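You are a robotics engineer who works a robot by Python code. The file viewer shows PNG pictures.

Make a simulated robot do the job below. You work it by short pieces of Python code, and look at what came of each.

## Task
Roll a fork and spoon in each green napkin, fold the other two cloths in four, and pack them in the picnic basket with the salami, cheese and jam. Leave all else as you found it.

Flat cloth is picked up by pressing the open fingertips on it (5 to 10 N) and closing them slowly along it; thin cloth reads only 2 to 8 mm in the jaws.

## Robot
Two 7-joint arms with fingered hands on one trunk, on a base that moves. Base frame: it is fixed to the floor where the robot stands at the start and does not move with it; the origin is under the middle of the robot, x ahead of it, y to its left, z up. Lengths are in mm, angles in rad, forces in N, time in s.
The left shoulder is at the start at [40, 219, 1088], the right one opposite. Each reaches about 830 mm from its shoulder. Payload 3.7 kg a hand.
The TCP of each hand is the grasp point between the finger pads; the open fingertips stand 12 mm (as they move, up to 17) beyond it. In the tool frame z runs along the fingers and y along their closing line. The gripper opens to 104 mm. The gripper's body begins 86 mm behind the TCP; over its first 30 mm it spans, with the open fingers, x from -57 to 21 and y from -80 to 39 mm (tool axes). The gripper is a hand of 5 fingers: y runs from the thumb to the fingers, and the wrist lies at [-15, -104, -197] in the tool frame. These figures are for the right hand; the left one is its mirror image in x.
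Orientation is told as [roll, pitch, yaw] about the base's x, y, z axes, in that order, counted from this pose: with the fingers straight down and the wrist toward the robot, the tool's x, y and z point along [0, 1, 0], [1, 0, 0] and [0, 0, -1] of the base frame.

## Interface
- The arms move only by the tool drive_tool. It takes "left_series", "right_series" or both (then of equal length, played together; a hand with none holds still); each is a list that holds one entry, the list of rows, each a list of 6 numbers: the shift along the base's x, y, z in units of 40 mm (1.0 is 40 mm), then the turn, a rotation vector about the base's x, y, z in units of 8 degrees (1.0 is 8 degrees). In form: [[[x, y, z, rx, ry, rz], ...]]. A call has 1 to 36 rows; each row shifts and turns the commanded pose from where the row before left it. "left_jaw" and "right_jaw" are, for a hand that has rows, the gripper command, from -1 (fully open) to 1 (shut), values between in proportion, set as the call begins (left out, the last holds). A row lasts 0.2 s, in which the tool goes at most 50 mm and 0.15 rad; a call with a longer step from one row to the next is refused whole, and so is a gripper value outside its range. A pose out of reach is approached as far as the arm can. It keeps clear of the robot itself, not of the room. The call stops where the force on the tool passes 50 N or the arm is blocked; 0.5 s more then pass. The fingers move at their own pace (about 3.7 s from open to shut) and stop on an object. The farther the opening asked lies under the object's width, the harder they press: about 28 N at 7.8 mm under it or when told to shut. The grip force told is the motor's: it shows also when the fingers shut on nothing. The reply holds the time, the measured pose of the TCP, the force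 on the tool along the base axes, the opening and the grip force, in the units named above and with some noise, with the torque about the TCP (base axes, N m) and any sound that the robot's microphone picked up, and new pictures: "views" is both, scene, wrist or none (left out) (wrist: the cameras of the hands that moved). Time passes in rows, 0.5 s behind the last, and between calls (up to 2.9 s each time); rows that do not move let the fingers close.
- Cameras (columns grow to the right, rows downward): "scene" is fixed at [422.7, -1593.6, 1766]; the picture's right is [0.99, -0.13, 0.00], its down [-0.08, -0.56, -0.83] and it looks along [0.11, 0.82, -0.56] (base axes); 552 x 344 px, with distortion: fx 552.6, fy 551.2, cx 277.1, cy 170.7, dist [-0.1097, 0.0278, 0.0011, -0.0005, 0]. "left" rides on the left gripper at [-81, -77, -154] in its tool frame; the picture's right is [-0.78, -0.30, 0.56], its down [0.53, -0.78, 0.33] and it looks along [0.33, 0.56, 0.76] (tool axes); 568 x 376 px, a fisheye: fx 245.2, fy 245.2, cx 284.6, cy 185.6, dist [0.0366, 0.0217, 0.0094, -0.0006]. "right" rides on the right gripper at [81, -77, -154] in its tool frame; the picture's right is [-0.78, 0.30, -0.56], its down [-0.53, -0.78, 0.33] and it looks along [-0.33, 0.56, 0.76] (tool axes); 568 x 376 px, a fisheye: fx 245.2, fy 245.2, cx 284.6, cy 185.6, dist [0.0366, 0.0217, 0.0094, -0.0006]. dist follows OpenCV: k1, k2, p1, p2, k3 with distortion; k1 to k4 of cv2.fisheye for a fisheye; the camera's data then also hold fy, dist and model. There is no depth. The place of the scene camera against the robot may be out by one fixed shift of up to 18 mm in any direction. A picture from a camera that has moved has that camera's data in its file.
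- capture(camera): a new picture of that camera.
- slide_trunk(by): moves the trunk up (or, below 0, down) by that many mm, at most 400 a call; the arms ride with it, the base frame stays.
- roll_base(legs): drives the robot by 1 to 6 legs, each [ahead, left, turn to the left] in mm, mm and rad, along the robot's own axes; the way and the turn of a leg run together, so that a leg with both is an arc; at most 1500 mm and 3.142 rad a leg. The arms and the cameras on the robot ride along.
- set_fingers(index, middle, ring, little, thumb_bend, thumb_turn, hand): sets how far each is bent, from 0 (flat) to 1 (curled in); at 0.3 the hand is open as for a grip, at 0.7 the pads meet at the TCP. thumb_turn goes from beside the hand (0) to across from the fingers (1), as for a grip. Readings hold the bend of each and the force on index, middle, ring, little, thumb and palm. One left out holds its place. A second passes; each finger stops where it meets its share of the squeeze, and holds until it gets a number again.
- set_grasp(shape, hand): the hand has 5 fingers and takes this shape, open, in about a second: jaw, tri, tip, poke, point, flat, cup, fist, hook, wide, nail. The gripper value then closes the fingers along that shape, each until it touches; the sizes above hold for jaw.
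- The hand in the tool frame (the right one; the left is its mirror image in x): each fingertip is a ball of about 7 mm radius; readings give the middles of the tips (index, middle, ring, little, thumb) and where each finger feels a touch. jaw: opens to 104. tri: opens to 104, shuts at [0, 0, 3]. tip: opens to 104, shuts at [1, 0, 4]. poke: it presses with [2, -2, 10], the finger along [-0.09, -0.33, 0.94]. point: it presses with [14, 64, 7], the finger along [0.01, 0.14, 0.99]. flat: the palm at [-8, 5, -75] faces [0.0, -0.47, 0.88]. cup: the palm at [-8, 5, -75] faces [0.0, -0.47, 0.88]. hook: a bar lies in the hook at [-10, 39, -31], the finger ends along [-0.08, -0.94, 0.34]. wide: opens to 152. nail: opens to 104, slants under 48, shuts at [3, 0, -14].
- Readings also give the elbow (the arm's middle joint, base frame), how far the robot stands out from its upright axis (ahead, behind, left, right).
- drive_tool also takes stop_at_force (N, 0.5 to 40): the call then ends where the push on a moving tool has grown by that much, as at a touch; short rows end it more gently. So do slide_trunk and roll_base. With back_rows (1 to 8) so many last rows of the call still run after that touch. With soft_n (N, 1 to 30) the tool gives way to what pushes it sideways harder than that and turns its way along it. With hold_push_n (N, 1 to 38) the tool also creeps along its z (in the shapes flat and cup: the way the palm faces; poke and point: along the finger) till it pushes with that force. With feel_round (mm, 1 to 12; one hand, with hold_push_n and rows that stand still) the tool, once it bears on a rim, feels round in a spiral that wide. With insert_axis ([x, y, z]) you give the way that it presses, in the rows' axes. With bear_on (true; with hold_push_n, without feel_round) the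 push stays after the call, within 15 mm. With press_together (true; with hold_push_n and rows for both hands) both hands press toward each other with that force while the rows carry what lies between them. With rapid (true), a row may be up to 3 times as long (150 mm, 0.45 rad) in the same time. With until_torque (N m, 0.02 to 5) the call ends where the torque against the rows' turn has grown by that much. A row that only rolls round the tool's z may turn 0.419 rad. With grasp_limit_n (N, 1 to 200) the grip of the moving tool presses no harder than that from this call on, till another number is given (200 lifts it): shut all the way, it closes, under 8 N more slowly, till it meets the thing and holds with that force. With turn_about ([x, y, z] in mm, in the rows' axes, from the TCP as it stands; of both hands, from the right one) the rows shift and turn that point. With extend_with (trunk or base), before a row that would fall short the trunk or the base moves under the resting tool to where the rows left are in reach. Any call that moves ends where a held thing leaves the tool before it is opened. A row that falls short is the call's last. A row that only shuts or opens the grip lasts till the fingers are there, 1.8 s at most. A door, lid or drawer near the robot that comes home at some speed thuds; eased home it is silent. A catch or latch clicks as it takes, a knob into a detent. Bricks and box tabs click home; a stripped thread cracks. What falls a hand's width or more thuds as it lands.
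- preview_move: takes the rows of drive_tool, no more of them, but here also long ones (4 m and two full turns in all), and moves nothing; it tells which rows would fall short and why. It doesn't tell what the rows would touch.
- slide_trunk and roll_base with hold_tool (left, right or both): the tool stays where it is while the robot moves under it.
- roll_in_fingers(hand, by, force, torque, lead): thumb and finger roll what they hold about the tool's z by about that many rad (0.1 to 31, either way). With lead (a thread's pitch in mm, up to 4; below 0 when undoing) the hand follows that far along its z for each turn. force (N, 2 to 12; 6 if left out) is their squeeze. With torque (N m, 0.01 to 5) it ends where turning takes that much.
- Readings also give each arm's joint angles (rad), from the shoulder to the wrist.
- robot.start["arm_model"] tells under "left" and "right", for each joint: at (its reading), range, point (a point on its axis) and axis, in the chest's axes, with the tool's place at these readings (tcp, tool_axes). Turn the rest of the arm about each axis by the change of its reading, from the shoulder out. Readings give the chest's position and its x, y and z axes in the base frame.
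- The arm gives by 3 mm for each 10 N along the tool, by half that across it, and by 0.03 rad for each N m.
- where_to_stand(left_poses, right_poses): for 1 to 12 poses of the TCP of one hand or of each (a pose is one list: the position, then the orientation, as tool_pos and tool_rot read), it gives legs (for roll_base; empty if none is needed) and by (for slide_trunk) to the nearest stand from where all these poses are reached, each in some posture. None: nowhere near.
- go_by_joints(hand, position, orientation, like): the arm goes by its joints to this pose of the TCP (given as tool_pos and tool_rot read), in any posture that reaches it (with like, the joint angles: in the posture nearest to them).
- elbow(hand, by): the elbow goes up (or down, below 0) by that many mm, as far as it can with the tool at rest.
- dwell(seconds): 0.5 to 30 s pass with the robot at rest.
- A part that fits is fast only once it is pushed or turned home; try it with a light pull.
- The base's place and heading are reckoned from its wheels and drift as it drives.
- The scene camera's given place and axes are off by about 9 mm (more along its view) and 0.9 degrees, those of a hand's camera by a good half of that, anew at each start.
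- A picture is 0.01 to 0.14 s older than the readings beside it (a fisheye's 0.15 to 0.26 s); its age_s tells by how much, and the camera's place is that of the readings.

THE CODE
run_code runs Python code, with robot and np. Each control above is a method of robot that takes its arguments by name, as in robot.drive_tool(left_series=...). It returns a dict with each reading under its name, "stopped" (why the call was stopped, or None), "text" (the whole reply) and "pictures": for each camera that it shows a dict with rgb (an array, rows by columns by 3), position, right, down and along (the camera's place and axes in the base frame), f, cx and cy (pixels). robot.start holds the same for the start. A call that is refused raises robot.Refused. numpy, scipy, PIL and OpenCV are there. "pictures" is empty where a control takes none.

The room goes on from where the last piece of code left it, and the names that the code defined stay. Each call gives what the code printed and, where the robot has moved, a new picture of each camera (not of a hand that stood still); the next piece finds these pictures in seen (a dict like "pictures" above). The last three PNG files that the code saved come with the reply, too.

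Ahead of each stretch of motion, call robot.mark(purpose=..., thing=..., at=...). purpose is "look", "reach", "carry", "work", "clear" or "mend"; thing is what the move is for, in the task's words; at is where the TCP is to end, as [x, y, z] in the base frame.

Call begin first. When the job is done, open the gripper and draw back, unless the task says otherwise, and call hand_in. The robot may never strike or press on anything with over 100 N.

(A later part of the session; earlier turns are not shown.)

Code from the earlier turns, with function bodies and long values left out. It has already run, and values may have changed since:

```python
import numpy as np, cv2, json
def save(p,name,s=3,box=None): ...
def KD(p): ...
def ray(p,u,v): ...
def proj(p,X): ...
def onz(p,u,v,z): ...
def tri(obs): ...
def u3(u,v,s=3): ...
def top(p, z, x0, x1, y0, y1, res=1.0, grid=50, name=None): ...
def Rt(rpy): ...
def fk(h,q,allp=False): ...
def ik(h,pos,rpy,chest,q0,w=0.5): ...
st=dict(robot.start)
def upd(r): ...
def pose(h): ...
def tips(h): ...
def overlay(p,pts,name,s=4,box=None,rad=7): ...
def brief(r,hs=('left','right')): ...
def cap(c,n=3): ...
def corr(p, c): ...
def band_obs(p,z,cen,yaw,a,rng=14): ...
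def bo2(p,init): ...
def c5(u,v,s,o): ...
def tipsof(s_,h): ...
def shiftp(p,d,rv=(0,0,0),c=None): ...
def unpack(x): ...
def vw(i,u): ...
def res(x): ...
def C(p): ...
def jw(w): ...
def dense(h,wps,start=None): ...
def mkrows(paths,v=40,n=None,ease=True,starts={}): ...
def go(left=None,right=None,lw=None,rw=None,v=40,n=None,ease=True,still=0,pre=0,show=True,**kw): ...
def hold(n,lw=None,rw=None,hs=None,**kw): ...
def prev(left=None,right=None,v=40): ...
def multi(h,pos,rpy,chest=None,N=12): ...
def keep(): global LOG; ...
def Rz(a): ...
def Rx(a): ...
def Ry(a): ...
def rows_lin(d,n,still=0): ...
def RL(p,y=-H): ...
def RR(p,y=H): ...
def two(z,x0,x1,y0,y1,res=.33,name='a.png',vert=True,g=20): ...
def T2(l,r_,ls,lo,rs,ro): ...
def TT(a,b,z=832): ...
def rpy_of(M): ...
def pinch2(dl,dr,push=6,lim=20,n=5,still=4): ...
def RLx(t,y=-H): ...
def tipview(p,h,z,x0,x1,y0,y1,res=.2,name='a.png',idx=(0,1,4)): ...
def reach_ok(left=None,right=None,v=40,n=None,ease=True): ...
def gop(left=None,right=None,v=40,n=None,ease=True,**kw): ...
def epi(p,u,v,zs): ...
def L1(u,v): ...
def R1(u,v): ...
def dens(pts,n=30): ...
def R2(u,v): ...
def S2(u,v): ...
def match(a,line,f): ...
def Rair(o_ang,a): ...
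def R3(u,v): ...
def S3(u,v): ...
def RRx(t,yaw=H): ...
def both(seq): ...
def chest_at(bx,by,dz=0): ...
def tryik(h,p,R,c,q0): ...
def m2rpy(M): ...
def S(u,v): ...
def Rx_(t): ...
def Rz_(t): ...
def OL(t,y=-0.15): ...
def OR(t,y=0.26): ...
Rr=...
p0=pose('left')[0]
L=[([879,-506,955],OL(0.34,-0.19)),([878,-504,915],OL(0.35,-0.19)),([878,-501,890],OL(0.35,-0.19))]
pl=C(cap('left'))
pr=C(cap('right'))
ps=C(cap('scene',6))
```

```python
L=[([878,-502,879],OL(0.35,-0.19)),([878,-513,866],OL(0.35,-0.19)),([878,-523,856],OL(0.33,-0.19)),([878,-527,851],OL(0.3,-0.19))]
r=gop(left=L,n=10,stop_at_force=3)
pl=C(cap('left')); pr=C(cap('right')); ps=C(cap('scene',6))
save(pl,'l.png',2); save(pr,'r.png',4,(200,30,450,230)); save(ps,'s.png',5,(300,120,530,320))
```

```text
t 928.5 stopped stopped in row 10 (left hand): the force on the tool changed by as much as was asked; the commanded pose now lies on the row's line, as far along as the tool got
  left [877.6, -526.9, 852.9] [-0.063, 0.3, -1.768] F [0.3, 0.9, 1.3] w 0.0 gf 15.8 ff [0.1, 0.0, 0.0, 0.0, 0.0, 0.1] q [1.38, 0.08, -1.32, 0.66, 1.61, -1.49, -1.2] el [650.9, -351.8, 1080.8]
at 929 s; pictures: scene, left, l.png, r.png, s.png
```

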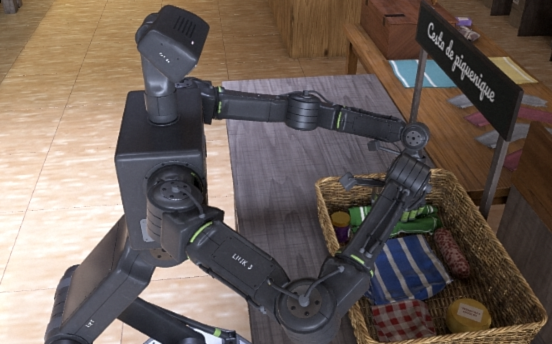

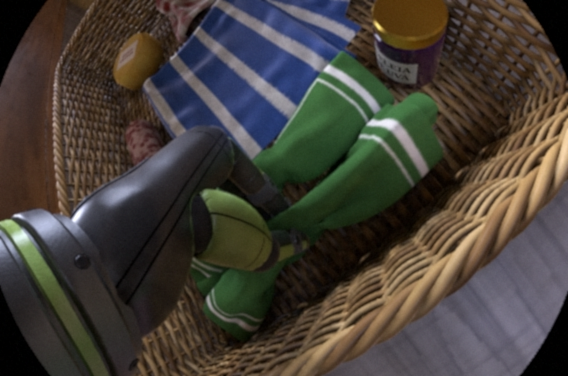

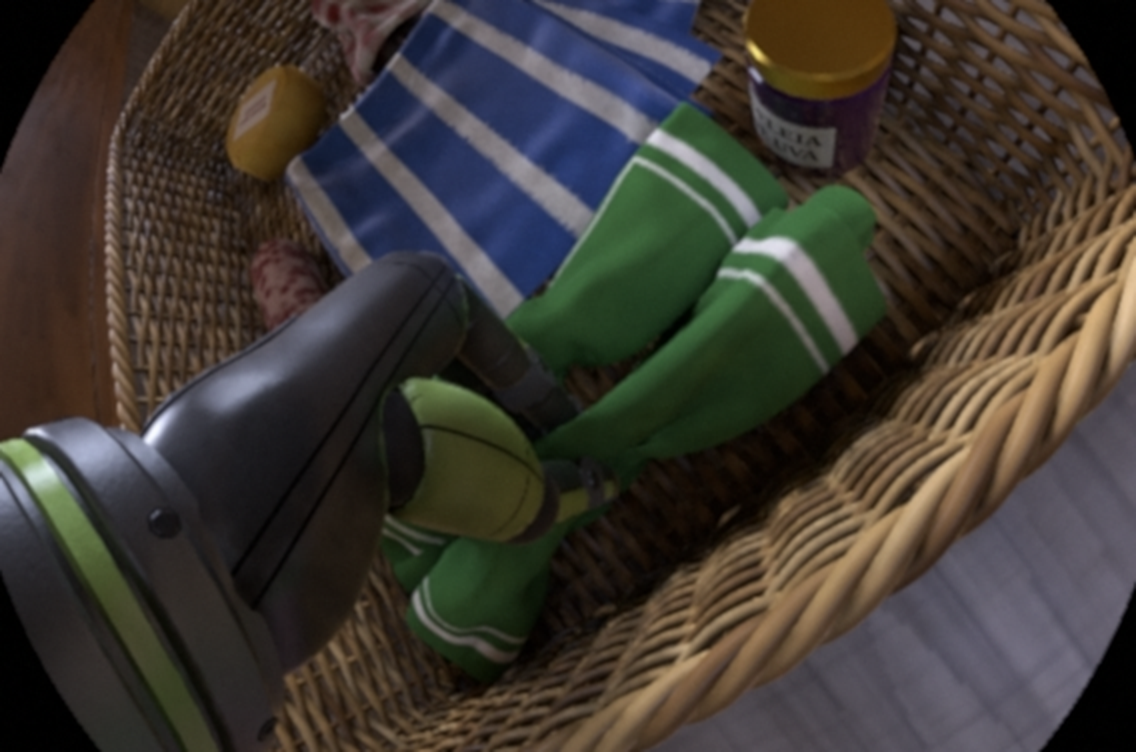

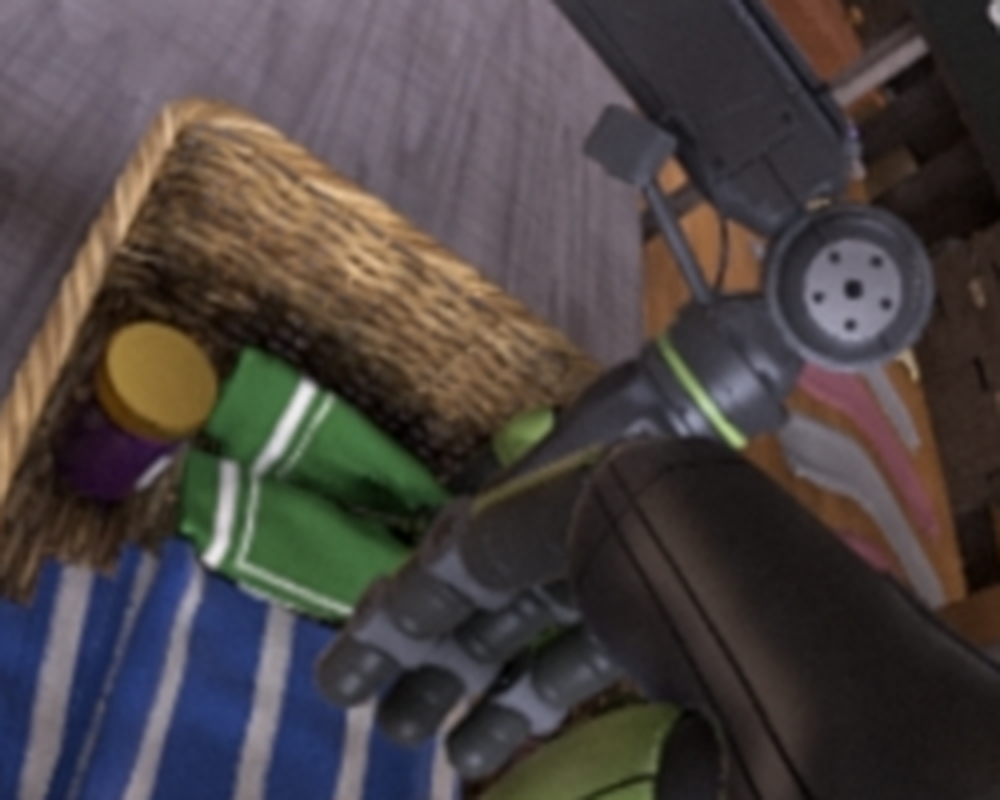

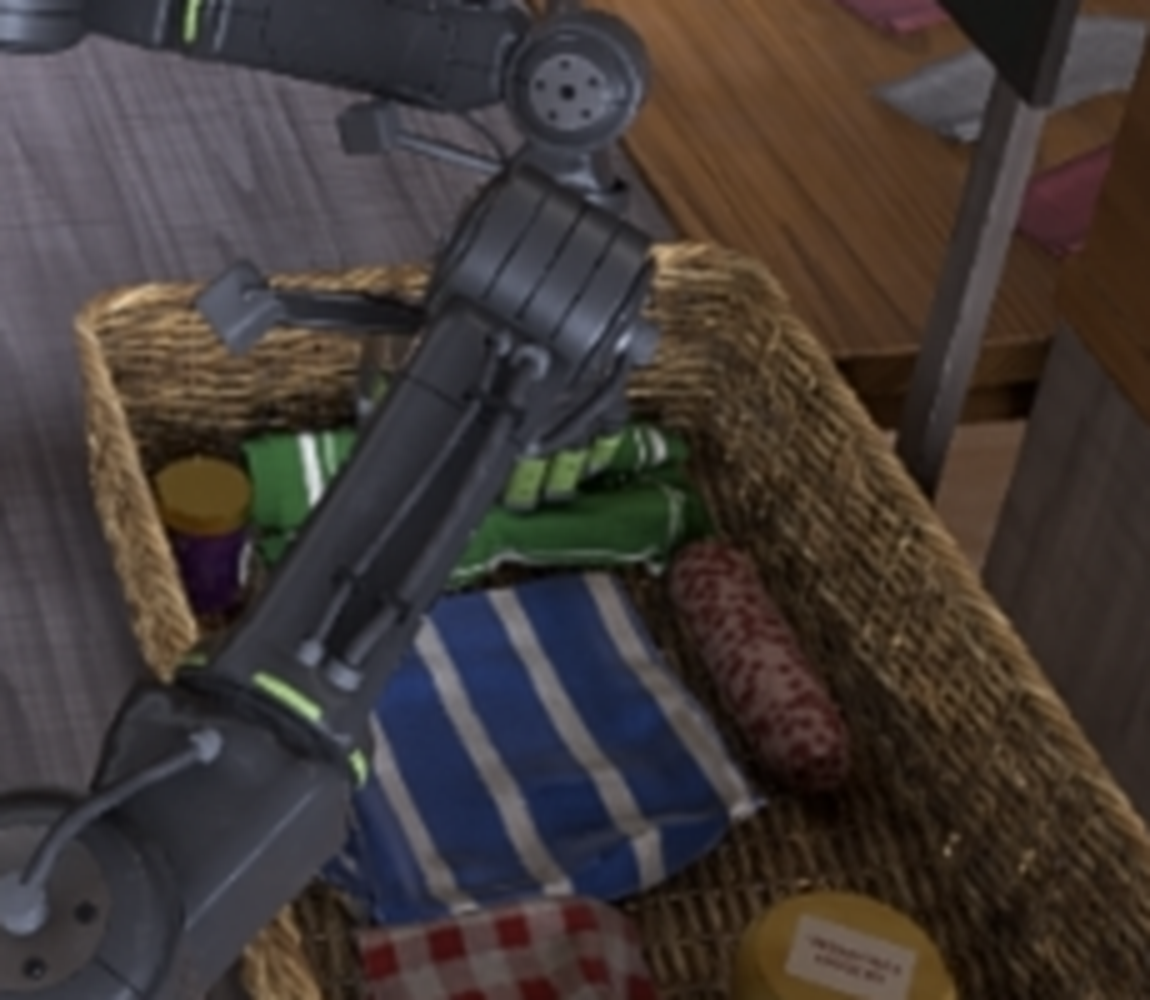

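```python
robot.mark(purpose='clear', thing='rolled green napkin (left hand)', at=[720,-400,1030])
r=go(left=[([877.6,-520,856],OL(0.29,-0.19))], n=6, ease=False, lw=38, still=2)
print(st['left_fingertips'], st['left_mean force'])
pl=C(cap('left')); pr=C(cap('right')); ps=C(cap('scene',6))
save(pl,'l.png',2); save(pr,'r.png',4,(200,30,450,230)); save(ps,'s.png',5,(300,120,530,320))
```

```text
t 930.3 stopped None
  left [877.5, -519.4, 855.6] [-0.054, 0.284, -1.773] F [0.4, 0.3, 0.4] w 38.8 gf 0.1 ff [0.1, 0.1, 0.0, 0.1, 0.1, 0.1] q [1.38, 0.12, -1.31, 0.7, 1.62, -1.49, -1.2] el [650.1, -339.9, 1078.9]
[[-6.2, 27.0, 4.9], [10.5, 25.8, 4.0], [26.9, 26.9, -0.4], [43.0, 28.0, -12.1], [-0.4, -27.1, 3.1]] [0.41, 0.22, 0.4]
at 930 s; pictures: scene, left, l.png, r.png, s.png
```

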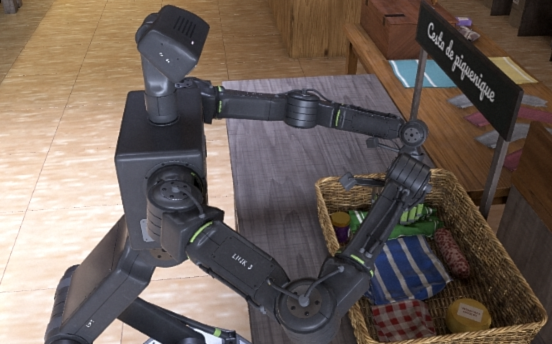

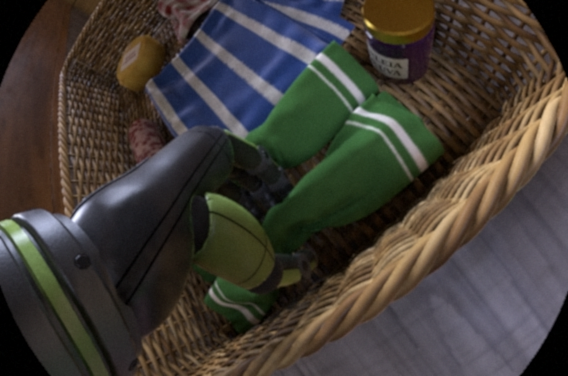

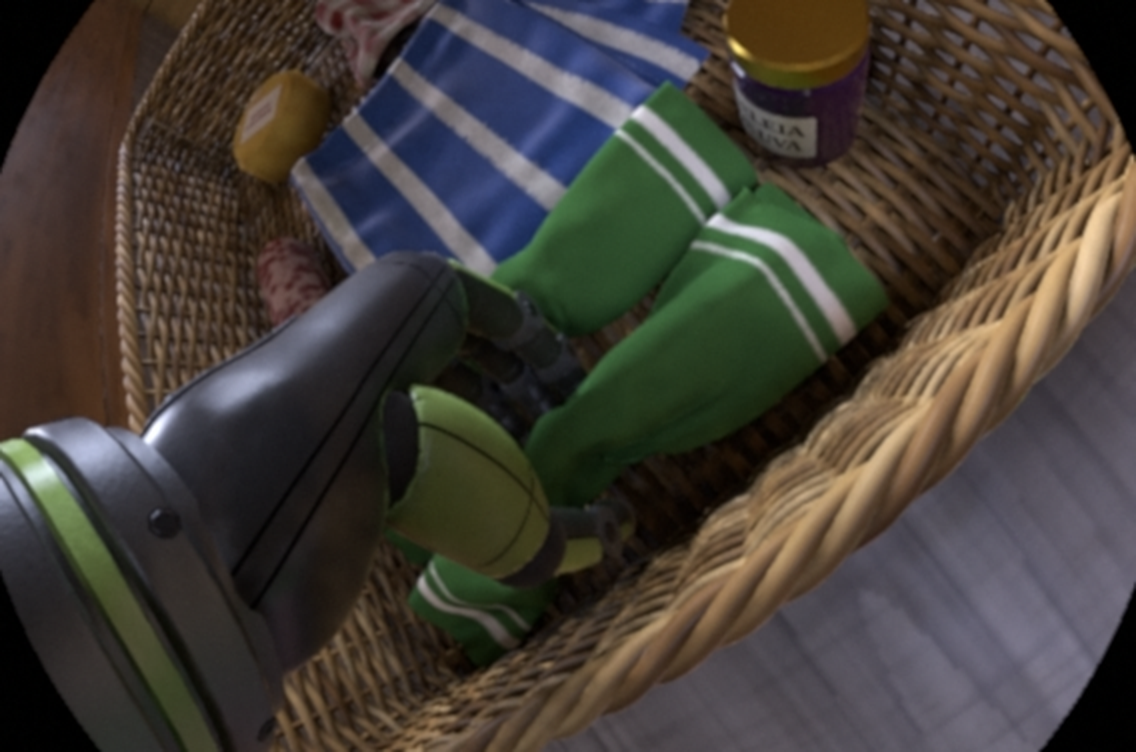

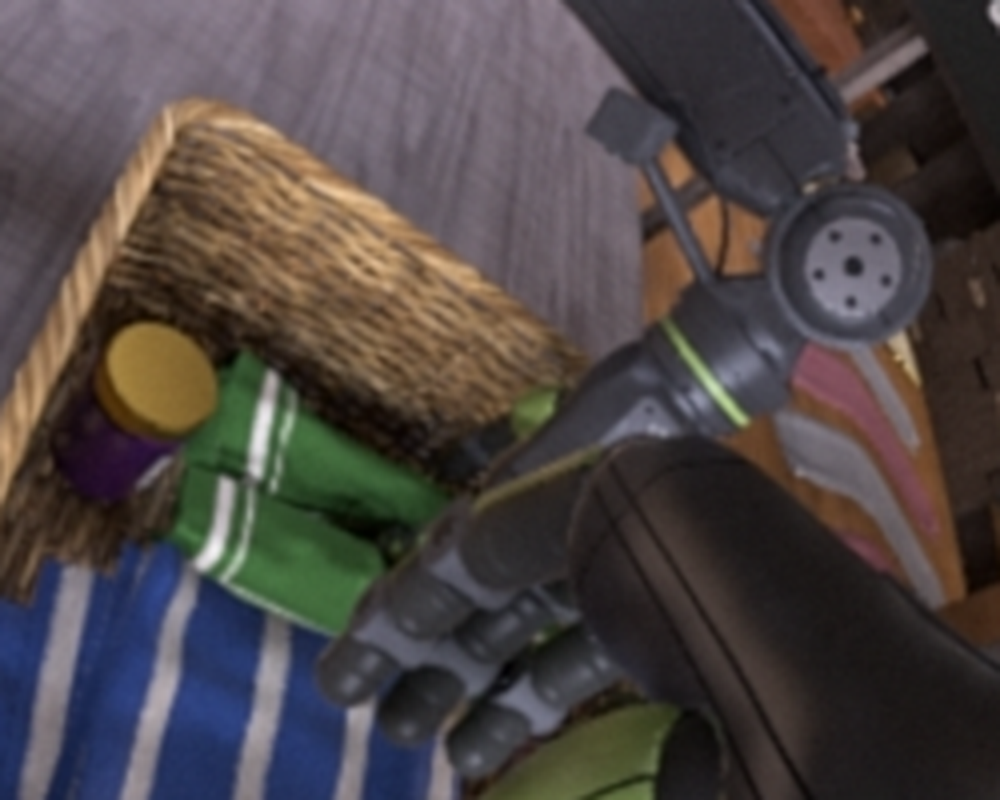

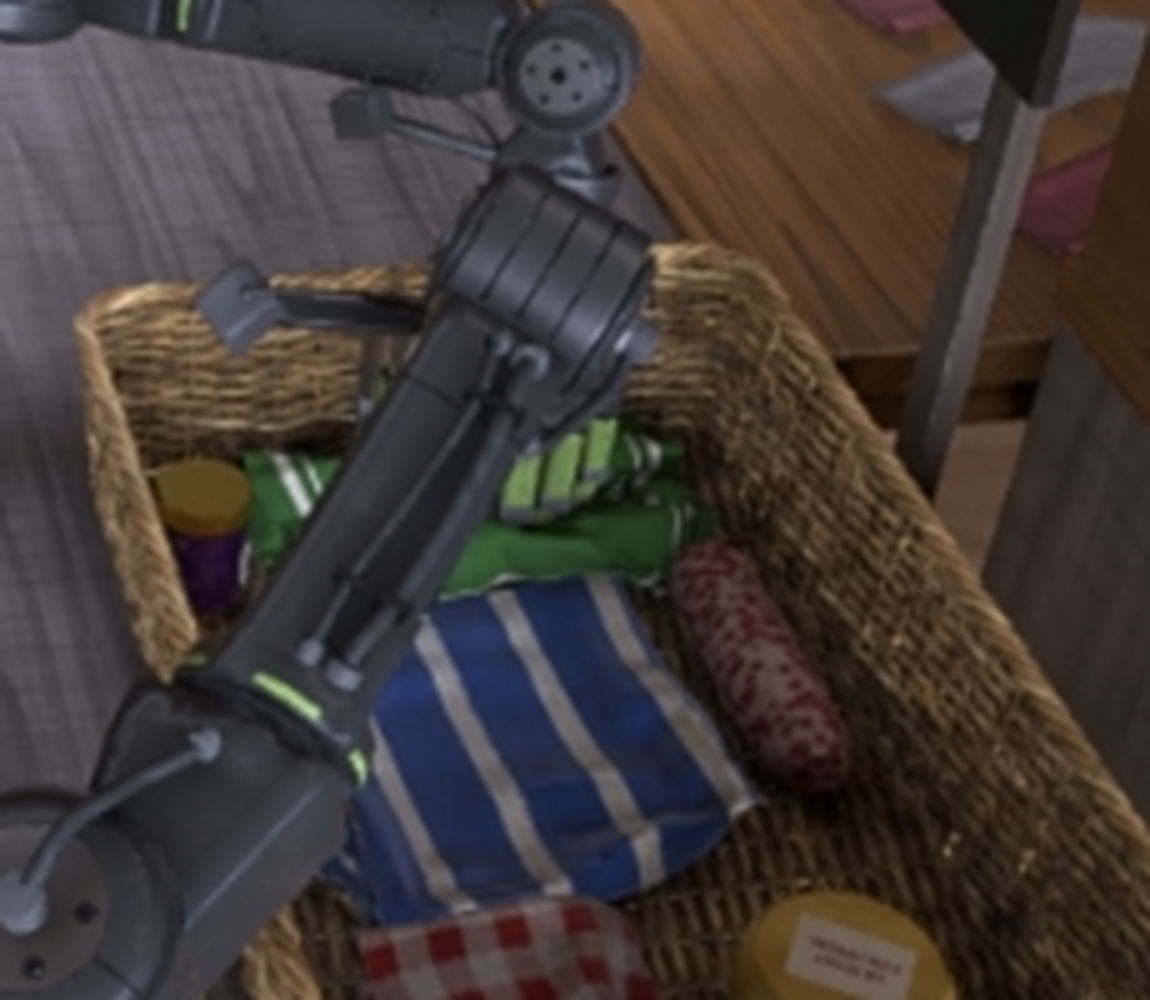

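```python
L=[([877.5,-524,880],OL(0.29,-0.19)),([874,-528,935],OL(0.27,-0.15)),([850,-500,1005],OL(0.15,0.0))]
r=gop(left=L,n=10)
pl=C(cap('left',3)); pr=C(cap('right',3)); ps=C(cap('scene',6))
save(pl,'l.png',2); save(pr,'r.png',2); save(ps,'s.png',5,(300,140,552,344))
```

```text
t 932.7 stopped None
  left [849.3, -499.8, 1004.9] [0.0, 0.148, -1.567] F [0.5, 0.3, 0.1] w 38.4 gf 0.1 ff [0.0, 0.0, 0.1, 0.0, 0.0, 0.0] q [1.5, 0.38, -1.14, 1.15, 1.71, -1.56, -0.79] el [638.9, -256.8, 1125.0]
at 933 s; pictures: scene, left, l.png, r.png, s.png
```

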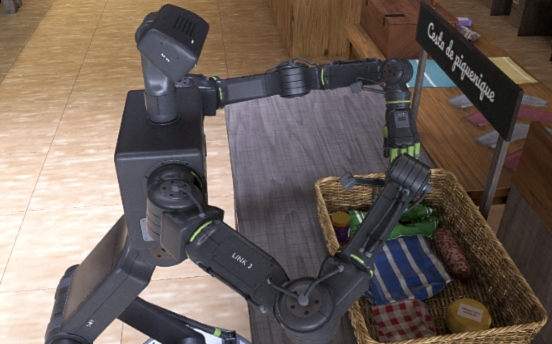

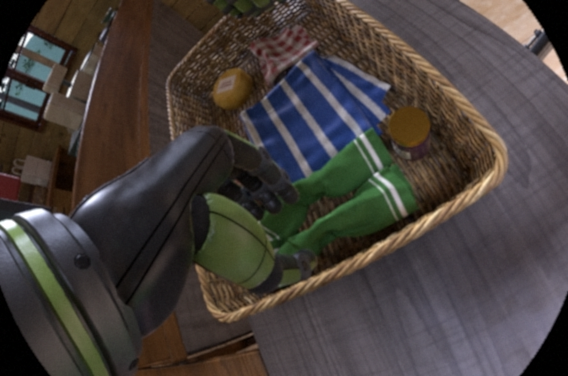

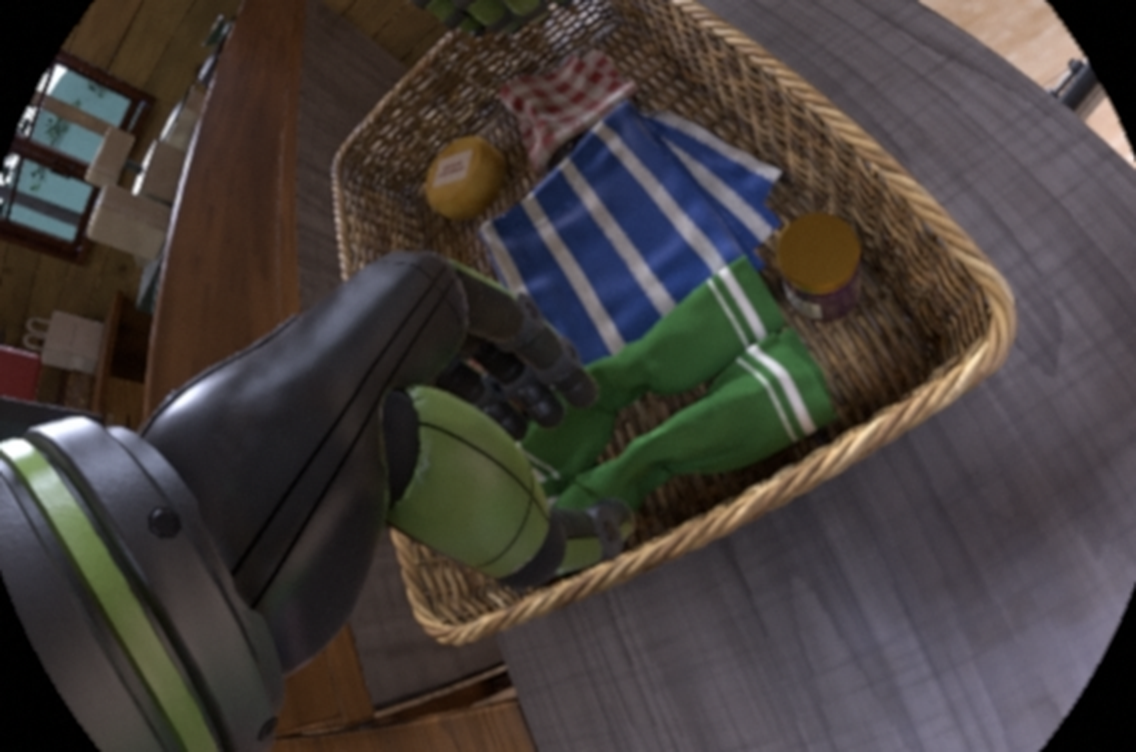

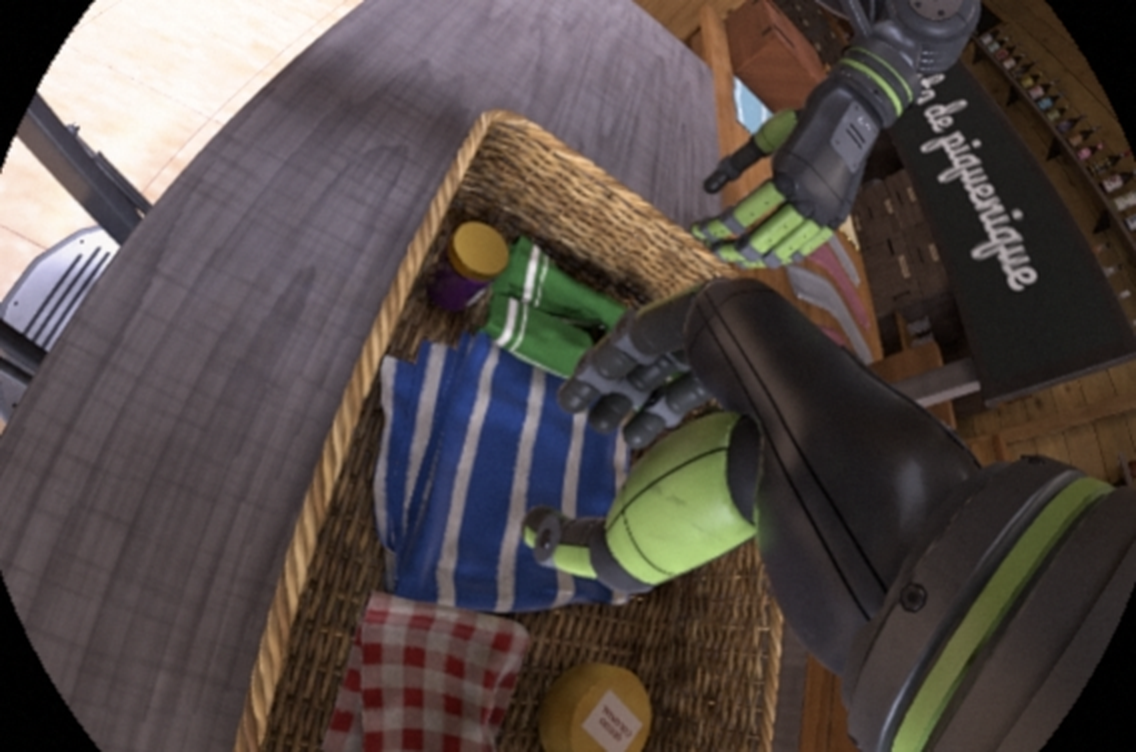

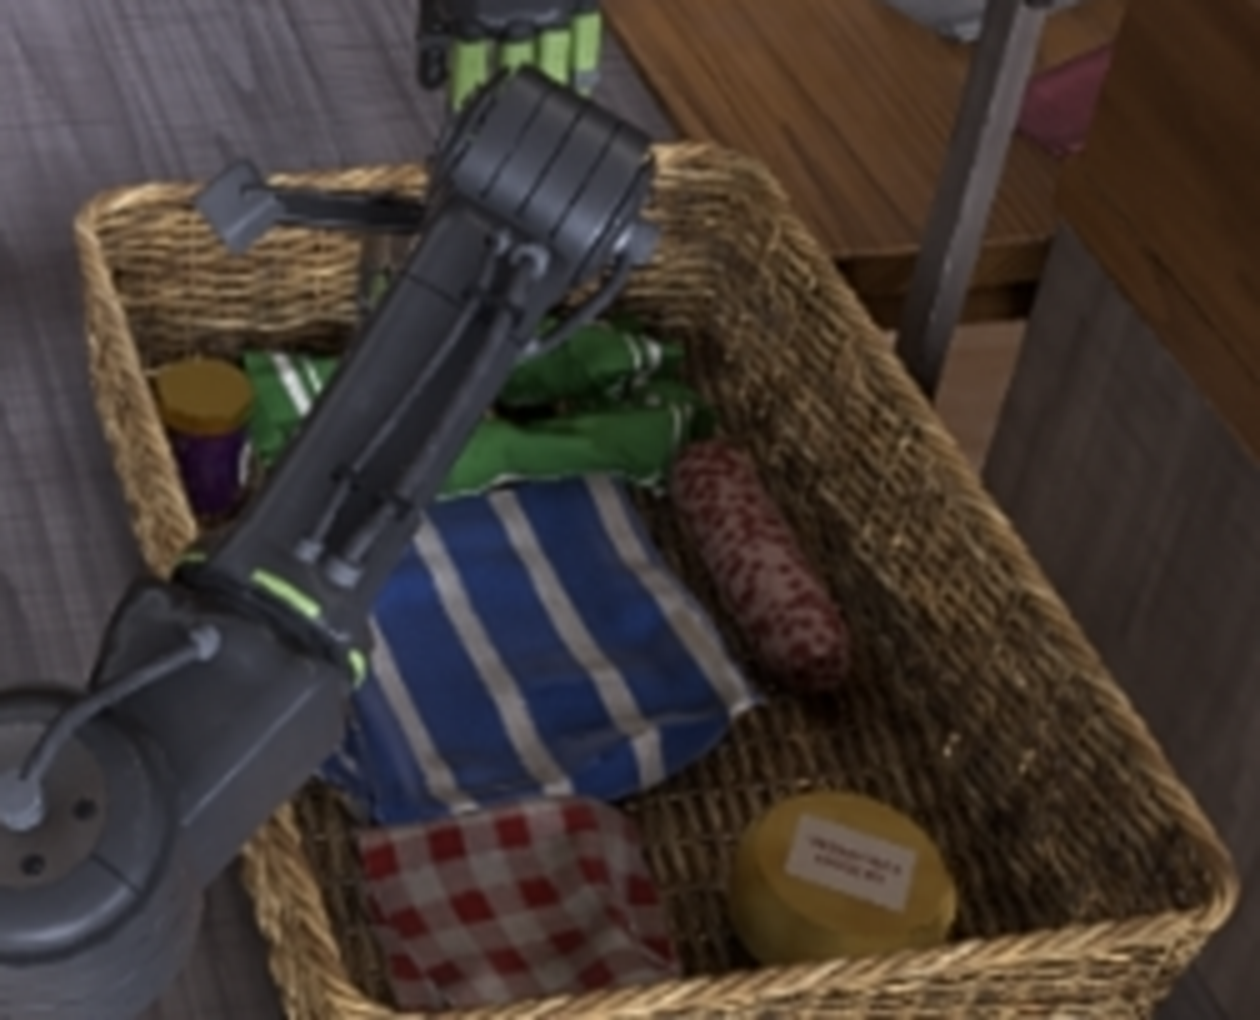

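```python
robot.mark(purpose='clear', thing='picnic basket', at=[640,-400,1040])
L=[([760,-450,1030],RL(0,-1.15)),([650,-420,1040],RL(0,-0.55))]
Rr=[([700,-800,1035],RR(0,1.0)),([640,-860,1040],RR(0,0.5))]
r=gop(left=L,right=Rr,lw=104,rw=104,n=13)
pl=C(cap('left',3)); pr=C(cap('right',3)); ps=C(cap('scene',6))
save(pl,'l.png',2); save(pr,'r.png',2); save(ps,'s.png',5,(300,140,552,344))
```

```text
t 936.5 stopped None
  left [650.1, -419.9, 1040.7] [0.0, 0.002, -0.554] F [0.5, 0.0, 0.2] w 97.4 gf 0.0 ff [0.0, 0.1, 0.0, 0.1, 0.0, 0.0] q [1.5, 1.08, -1.02, 2.42, 1.46, -1.46, 0.78] el [502.1, -86.1, 1134.0]
  right [640.0, -859.9, 1039.7] [0.005, 0.002, 0.504] F [0.0, 0.4, -0.3] w 99.0 gf 0.0 ff [0.0, 0.0, 0.0, 0.0, 0.0, 0.0] q [1.4, 1.57, -0.96, 2.35, 1.7, -1.26, 0.32] el [353.1, -1114.0, 1142.9]
at 940 s; pictures: scene, right, left, l.png, r.png, s.png
```

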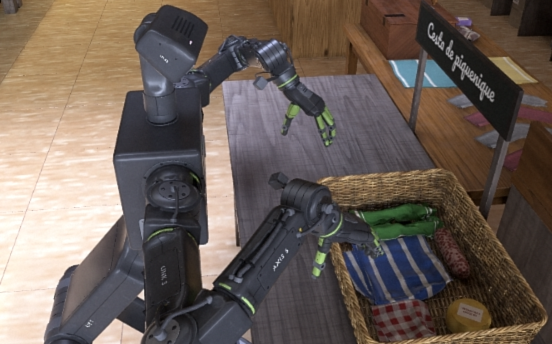

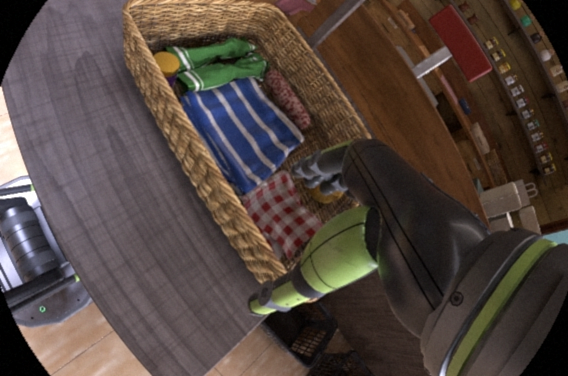

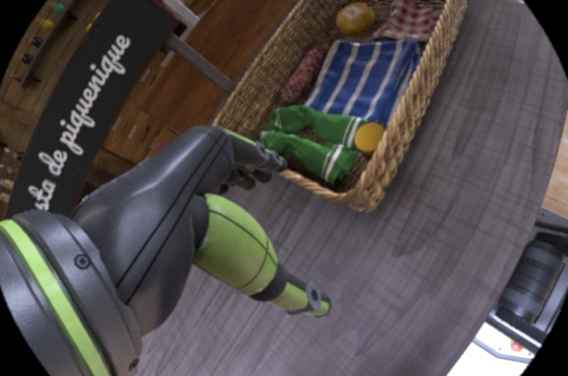

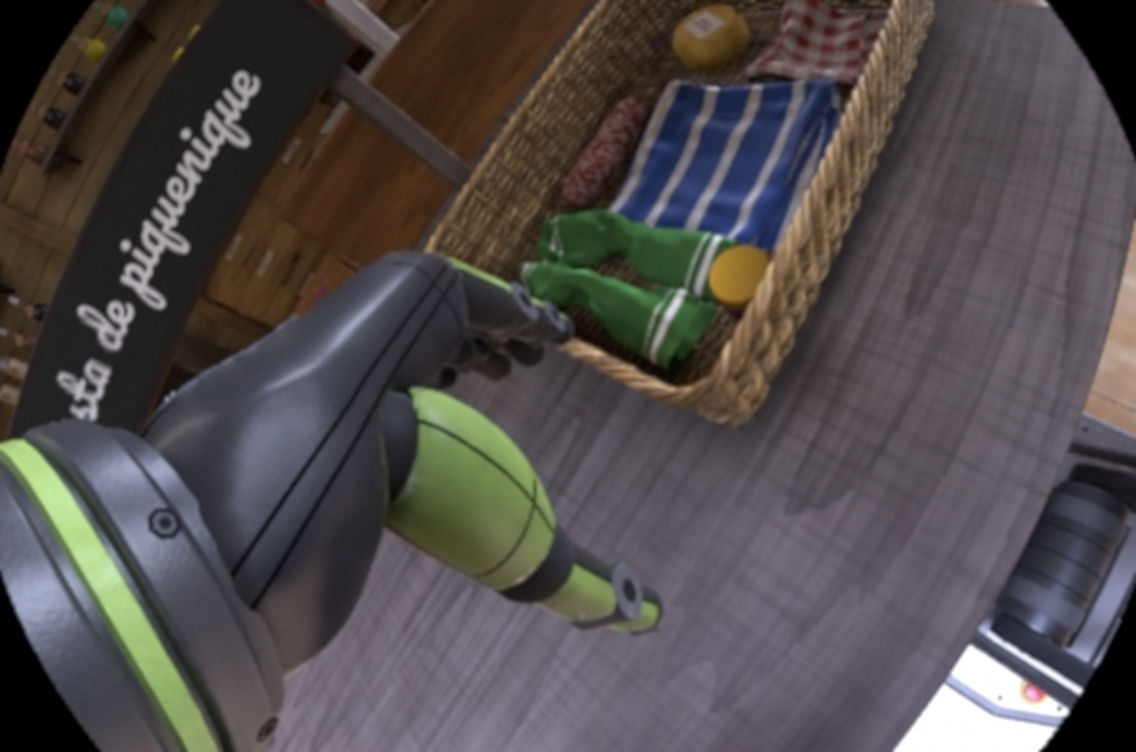

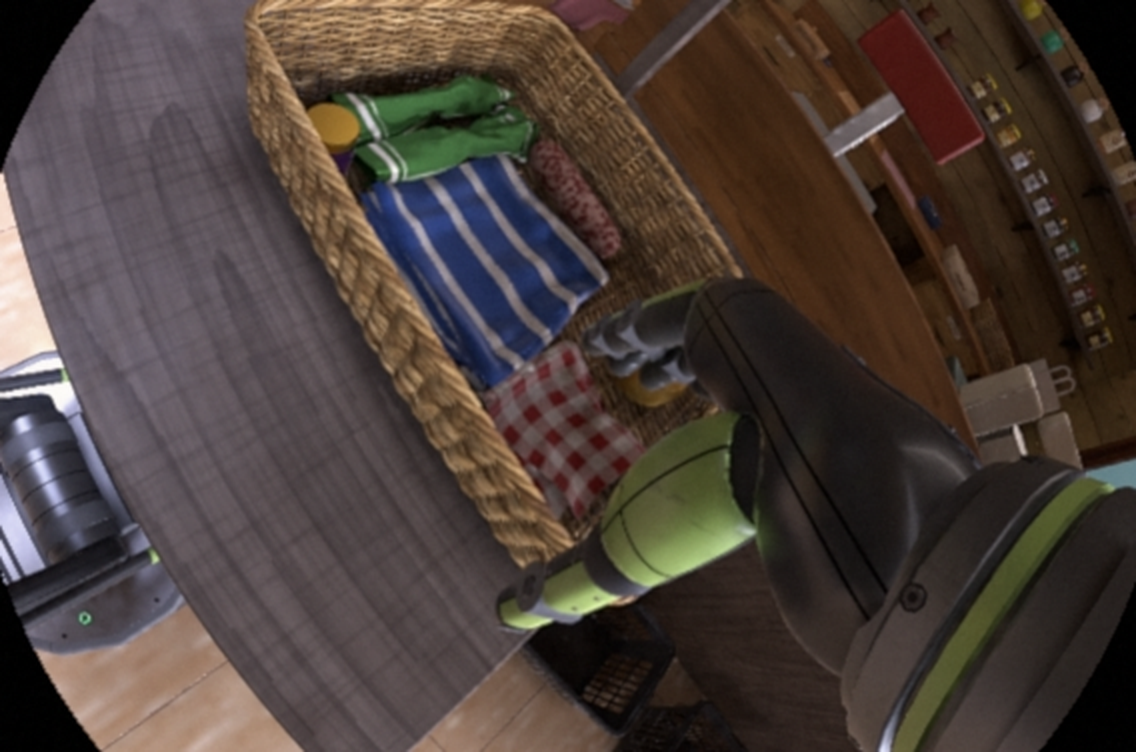

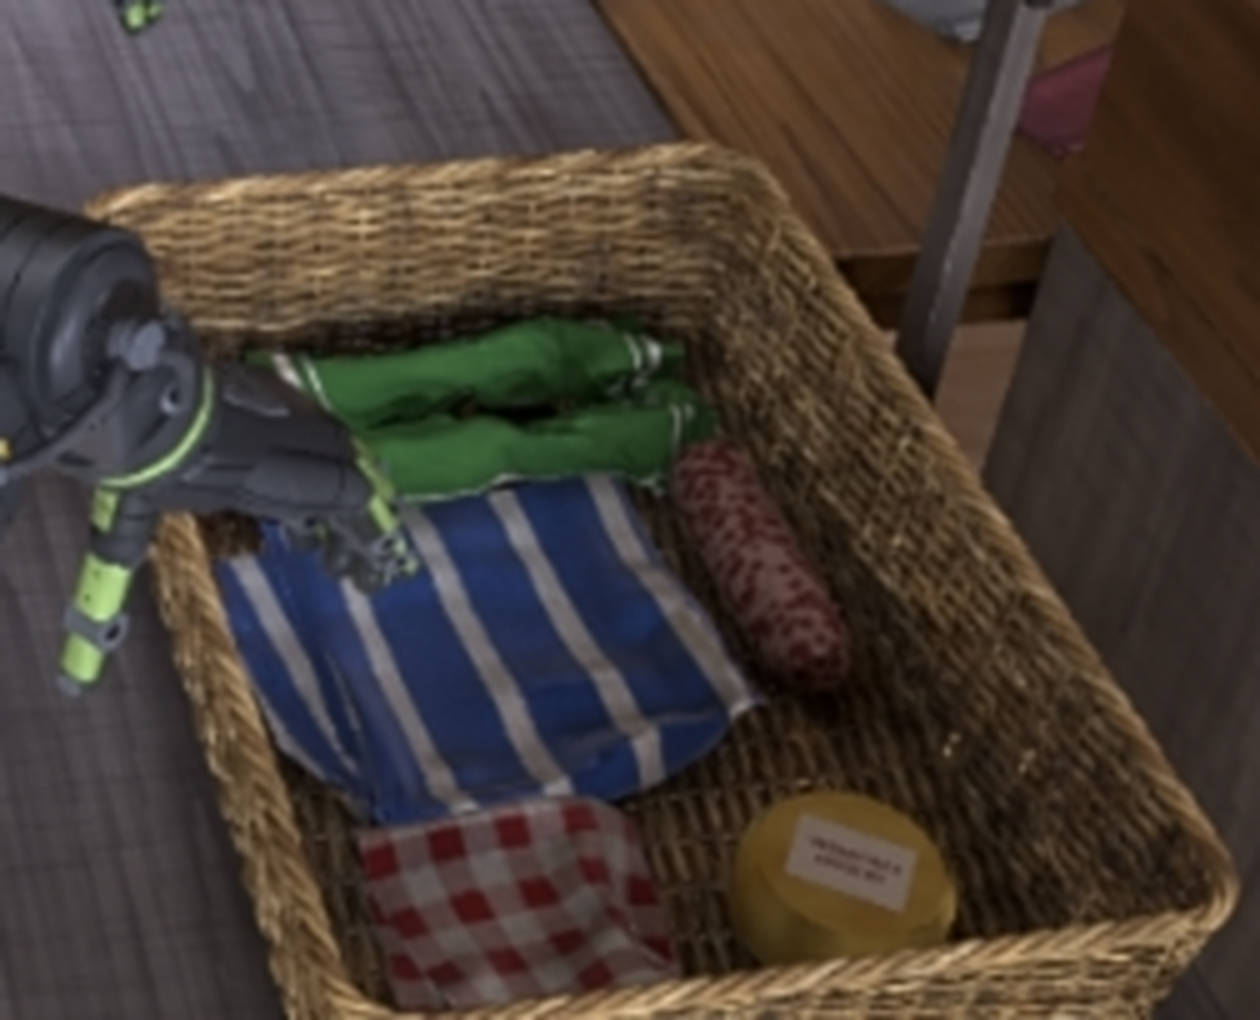

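```python
from PIL import Image
import os
print(sorted([(round(os.path.getmtime(f)),f) for f in os.listdir('.') if f.endswith('.png')]))
a=np.array(robot.start['pictures']['scene']['rgb']); b=np.array(ps['rgb']).astype(np.uint8)
Image.fromarray(np.vstack([a,b])).resize((1104,1376),Image.LANCZOS).save('cmp.png')
pl=C(cap('left',6)); pr=C(cap('right',6))
def br(p,box,s,g=1.5):
    im=np.array(p['rgb']).astype(float)[box[1]:box[3],box[0]:box[2]]
    im=np.clip(255*(im/255)**(1/g),0,255).astype(np.uint8)
    return Image.fromarray(im).resize((im.shape[1]*s,im.shape[0]*s),Image.BICUBIC)
br(pl,(245,85,405,200),8).save('l.png'); br(pr,(140,20,300,120),8).save('r.png')
```

```text
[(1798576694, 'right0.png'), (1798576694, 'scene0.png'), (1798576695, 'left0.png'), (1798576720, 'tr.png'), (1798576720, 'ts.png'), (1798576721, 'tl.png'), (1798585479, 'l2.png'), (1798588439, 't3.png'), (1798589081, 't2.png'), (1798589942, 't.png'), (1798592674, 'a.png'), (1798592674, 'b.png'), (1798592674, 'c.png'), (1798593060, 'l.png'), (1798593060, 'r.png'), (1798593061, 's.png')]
at 945 s; pictures: cmp.png, l.png, r.png
```

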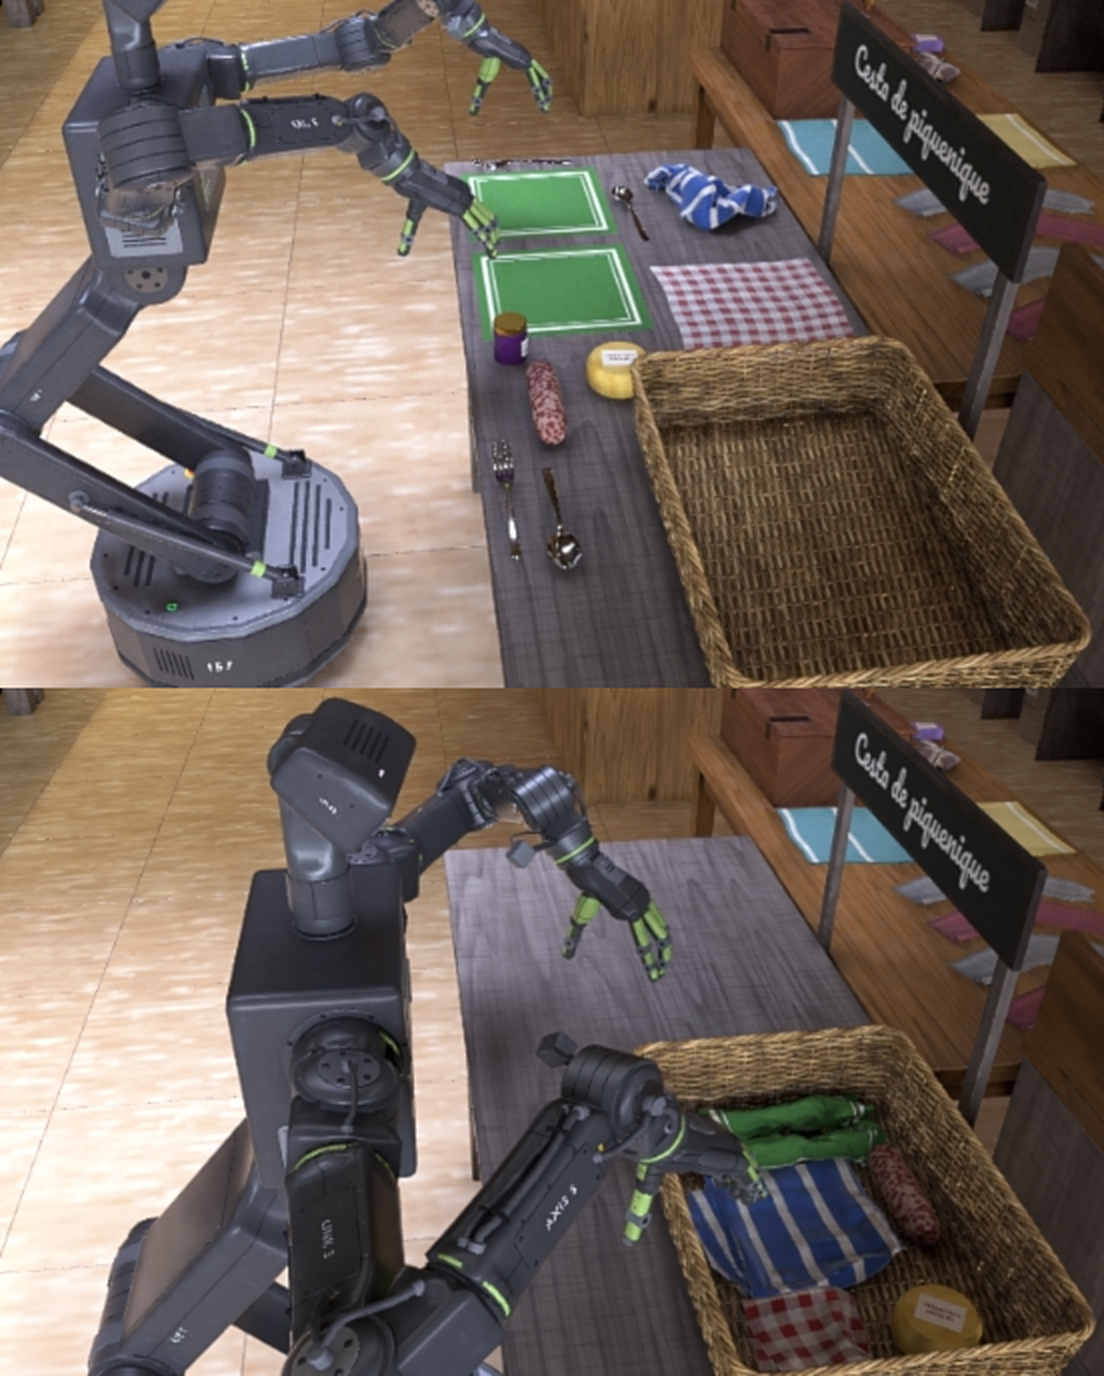

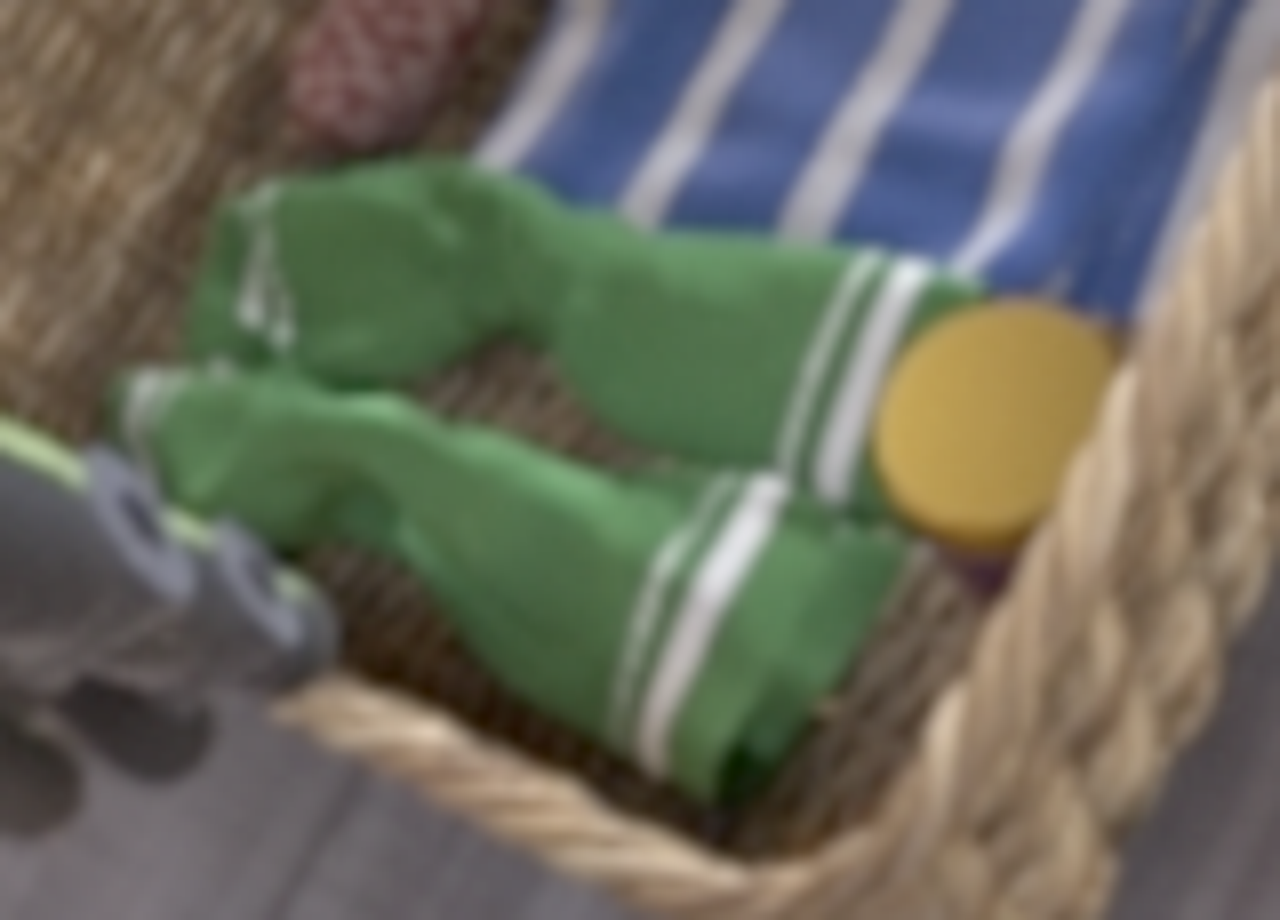

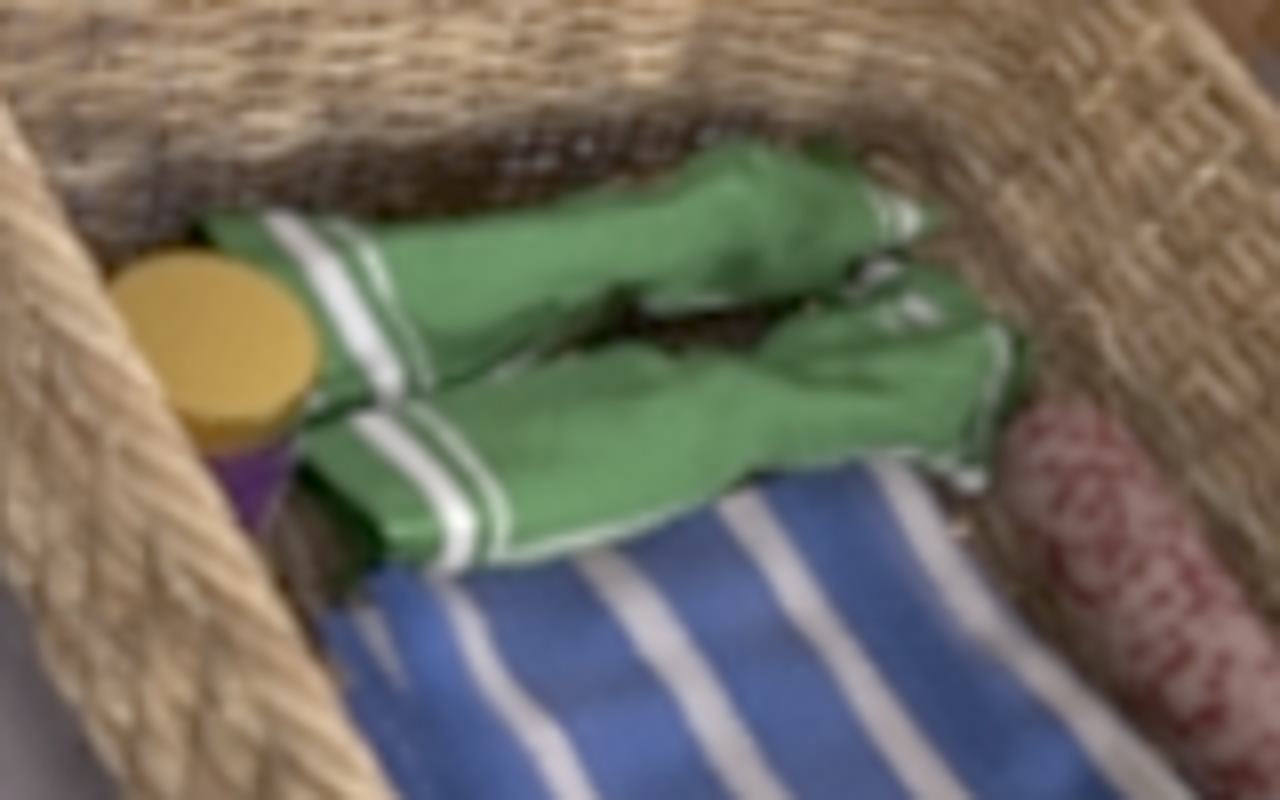

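View t2.png

```text
The path t2.png is not an absolute path, it should start with `/`. Maybe you meant /t2.png?
```

```python
import os
print(os.getcwd())
two(836,660,1040,-990,-560,0.6,'c.png',False)
```

```text
/workdir/runs/start0
at 945 s; pictures: c.png
```

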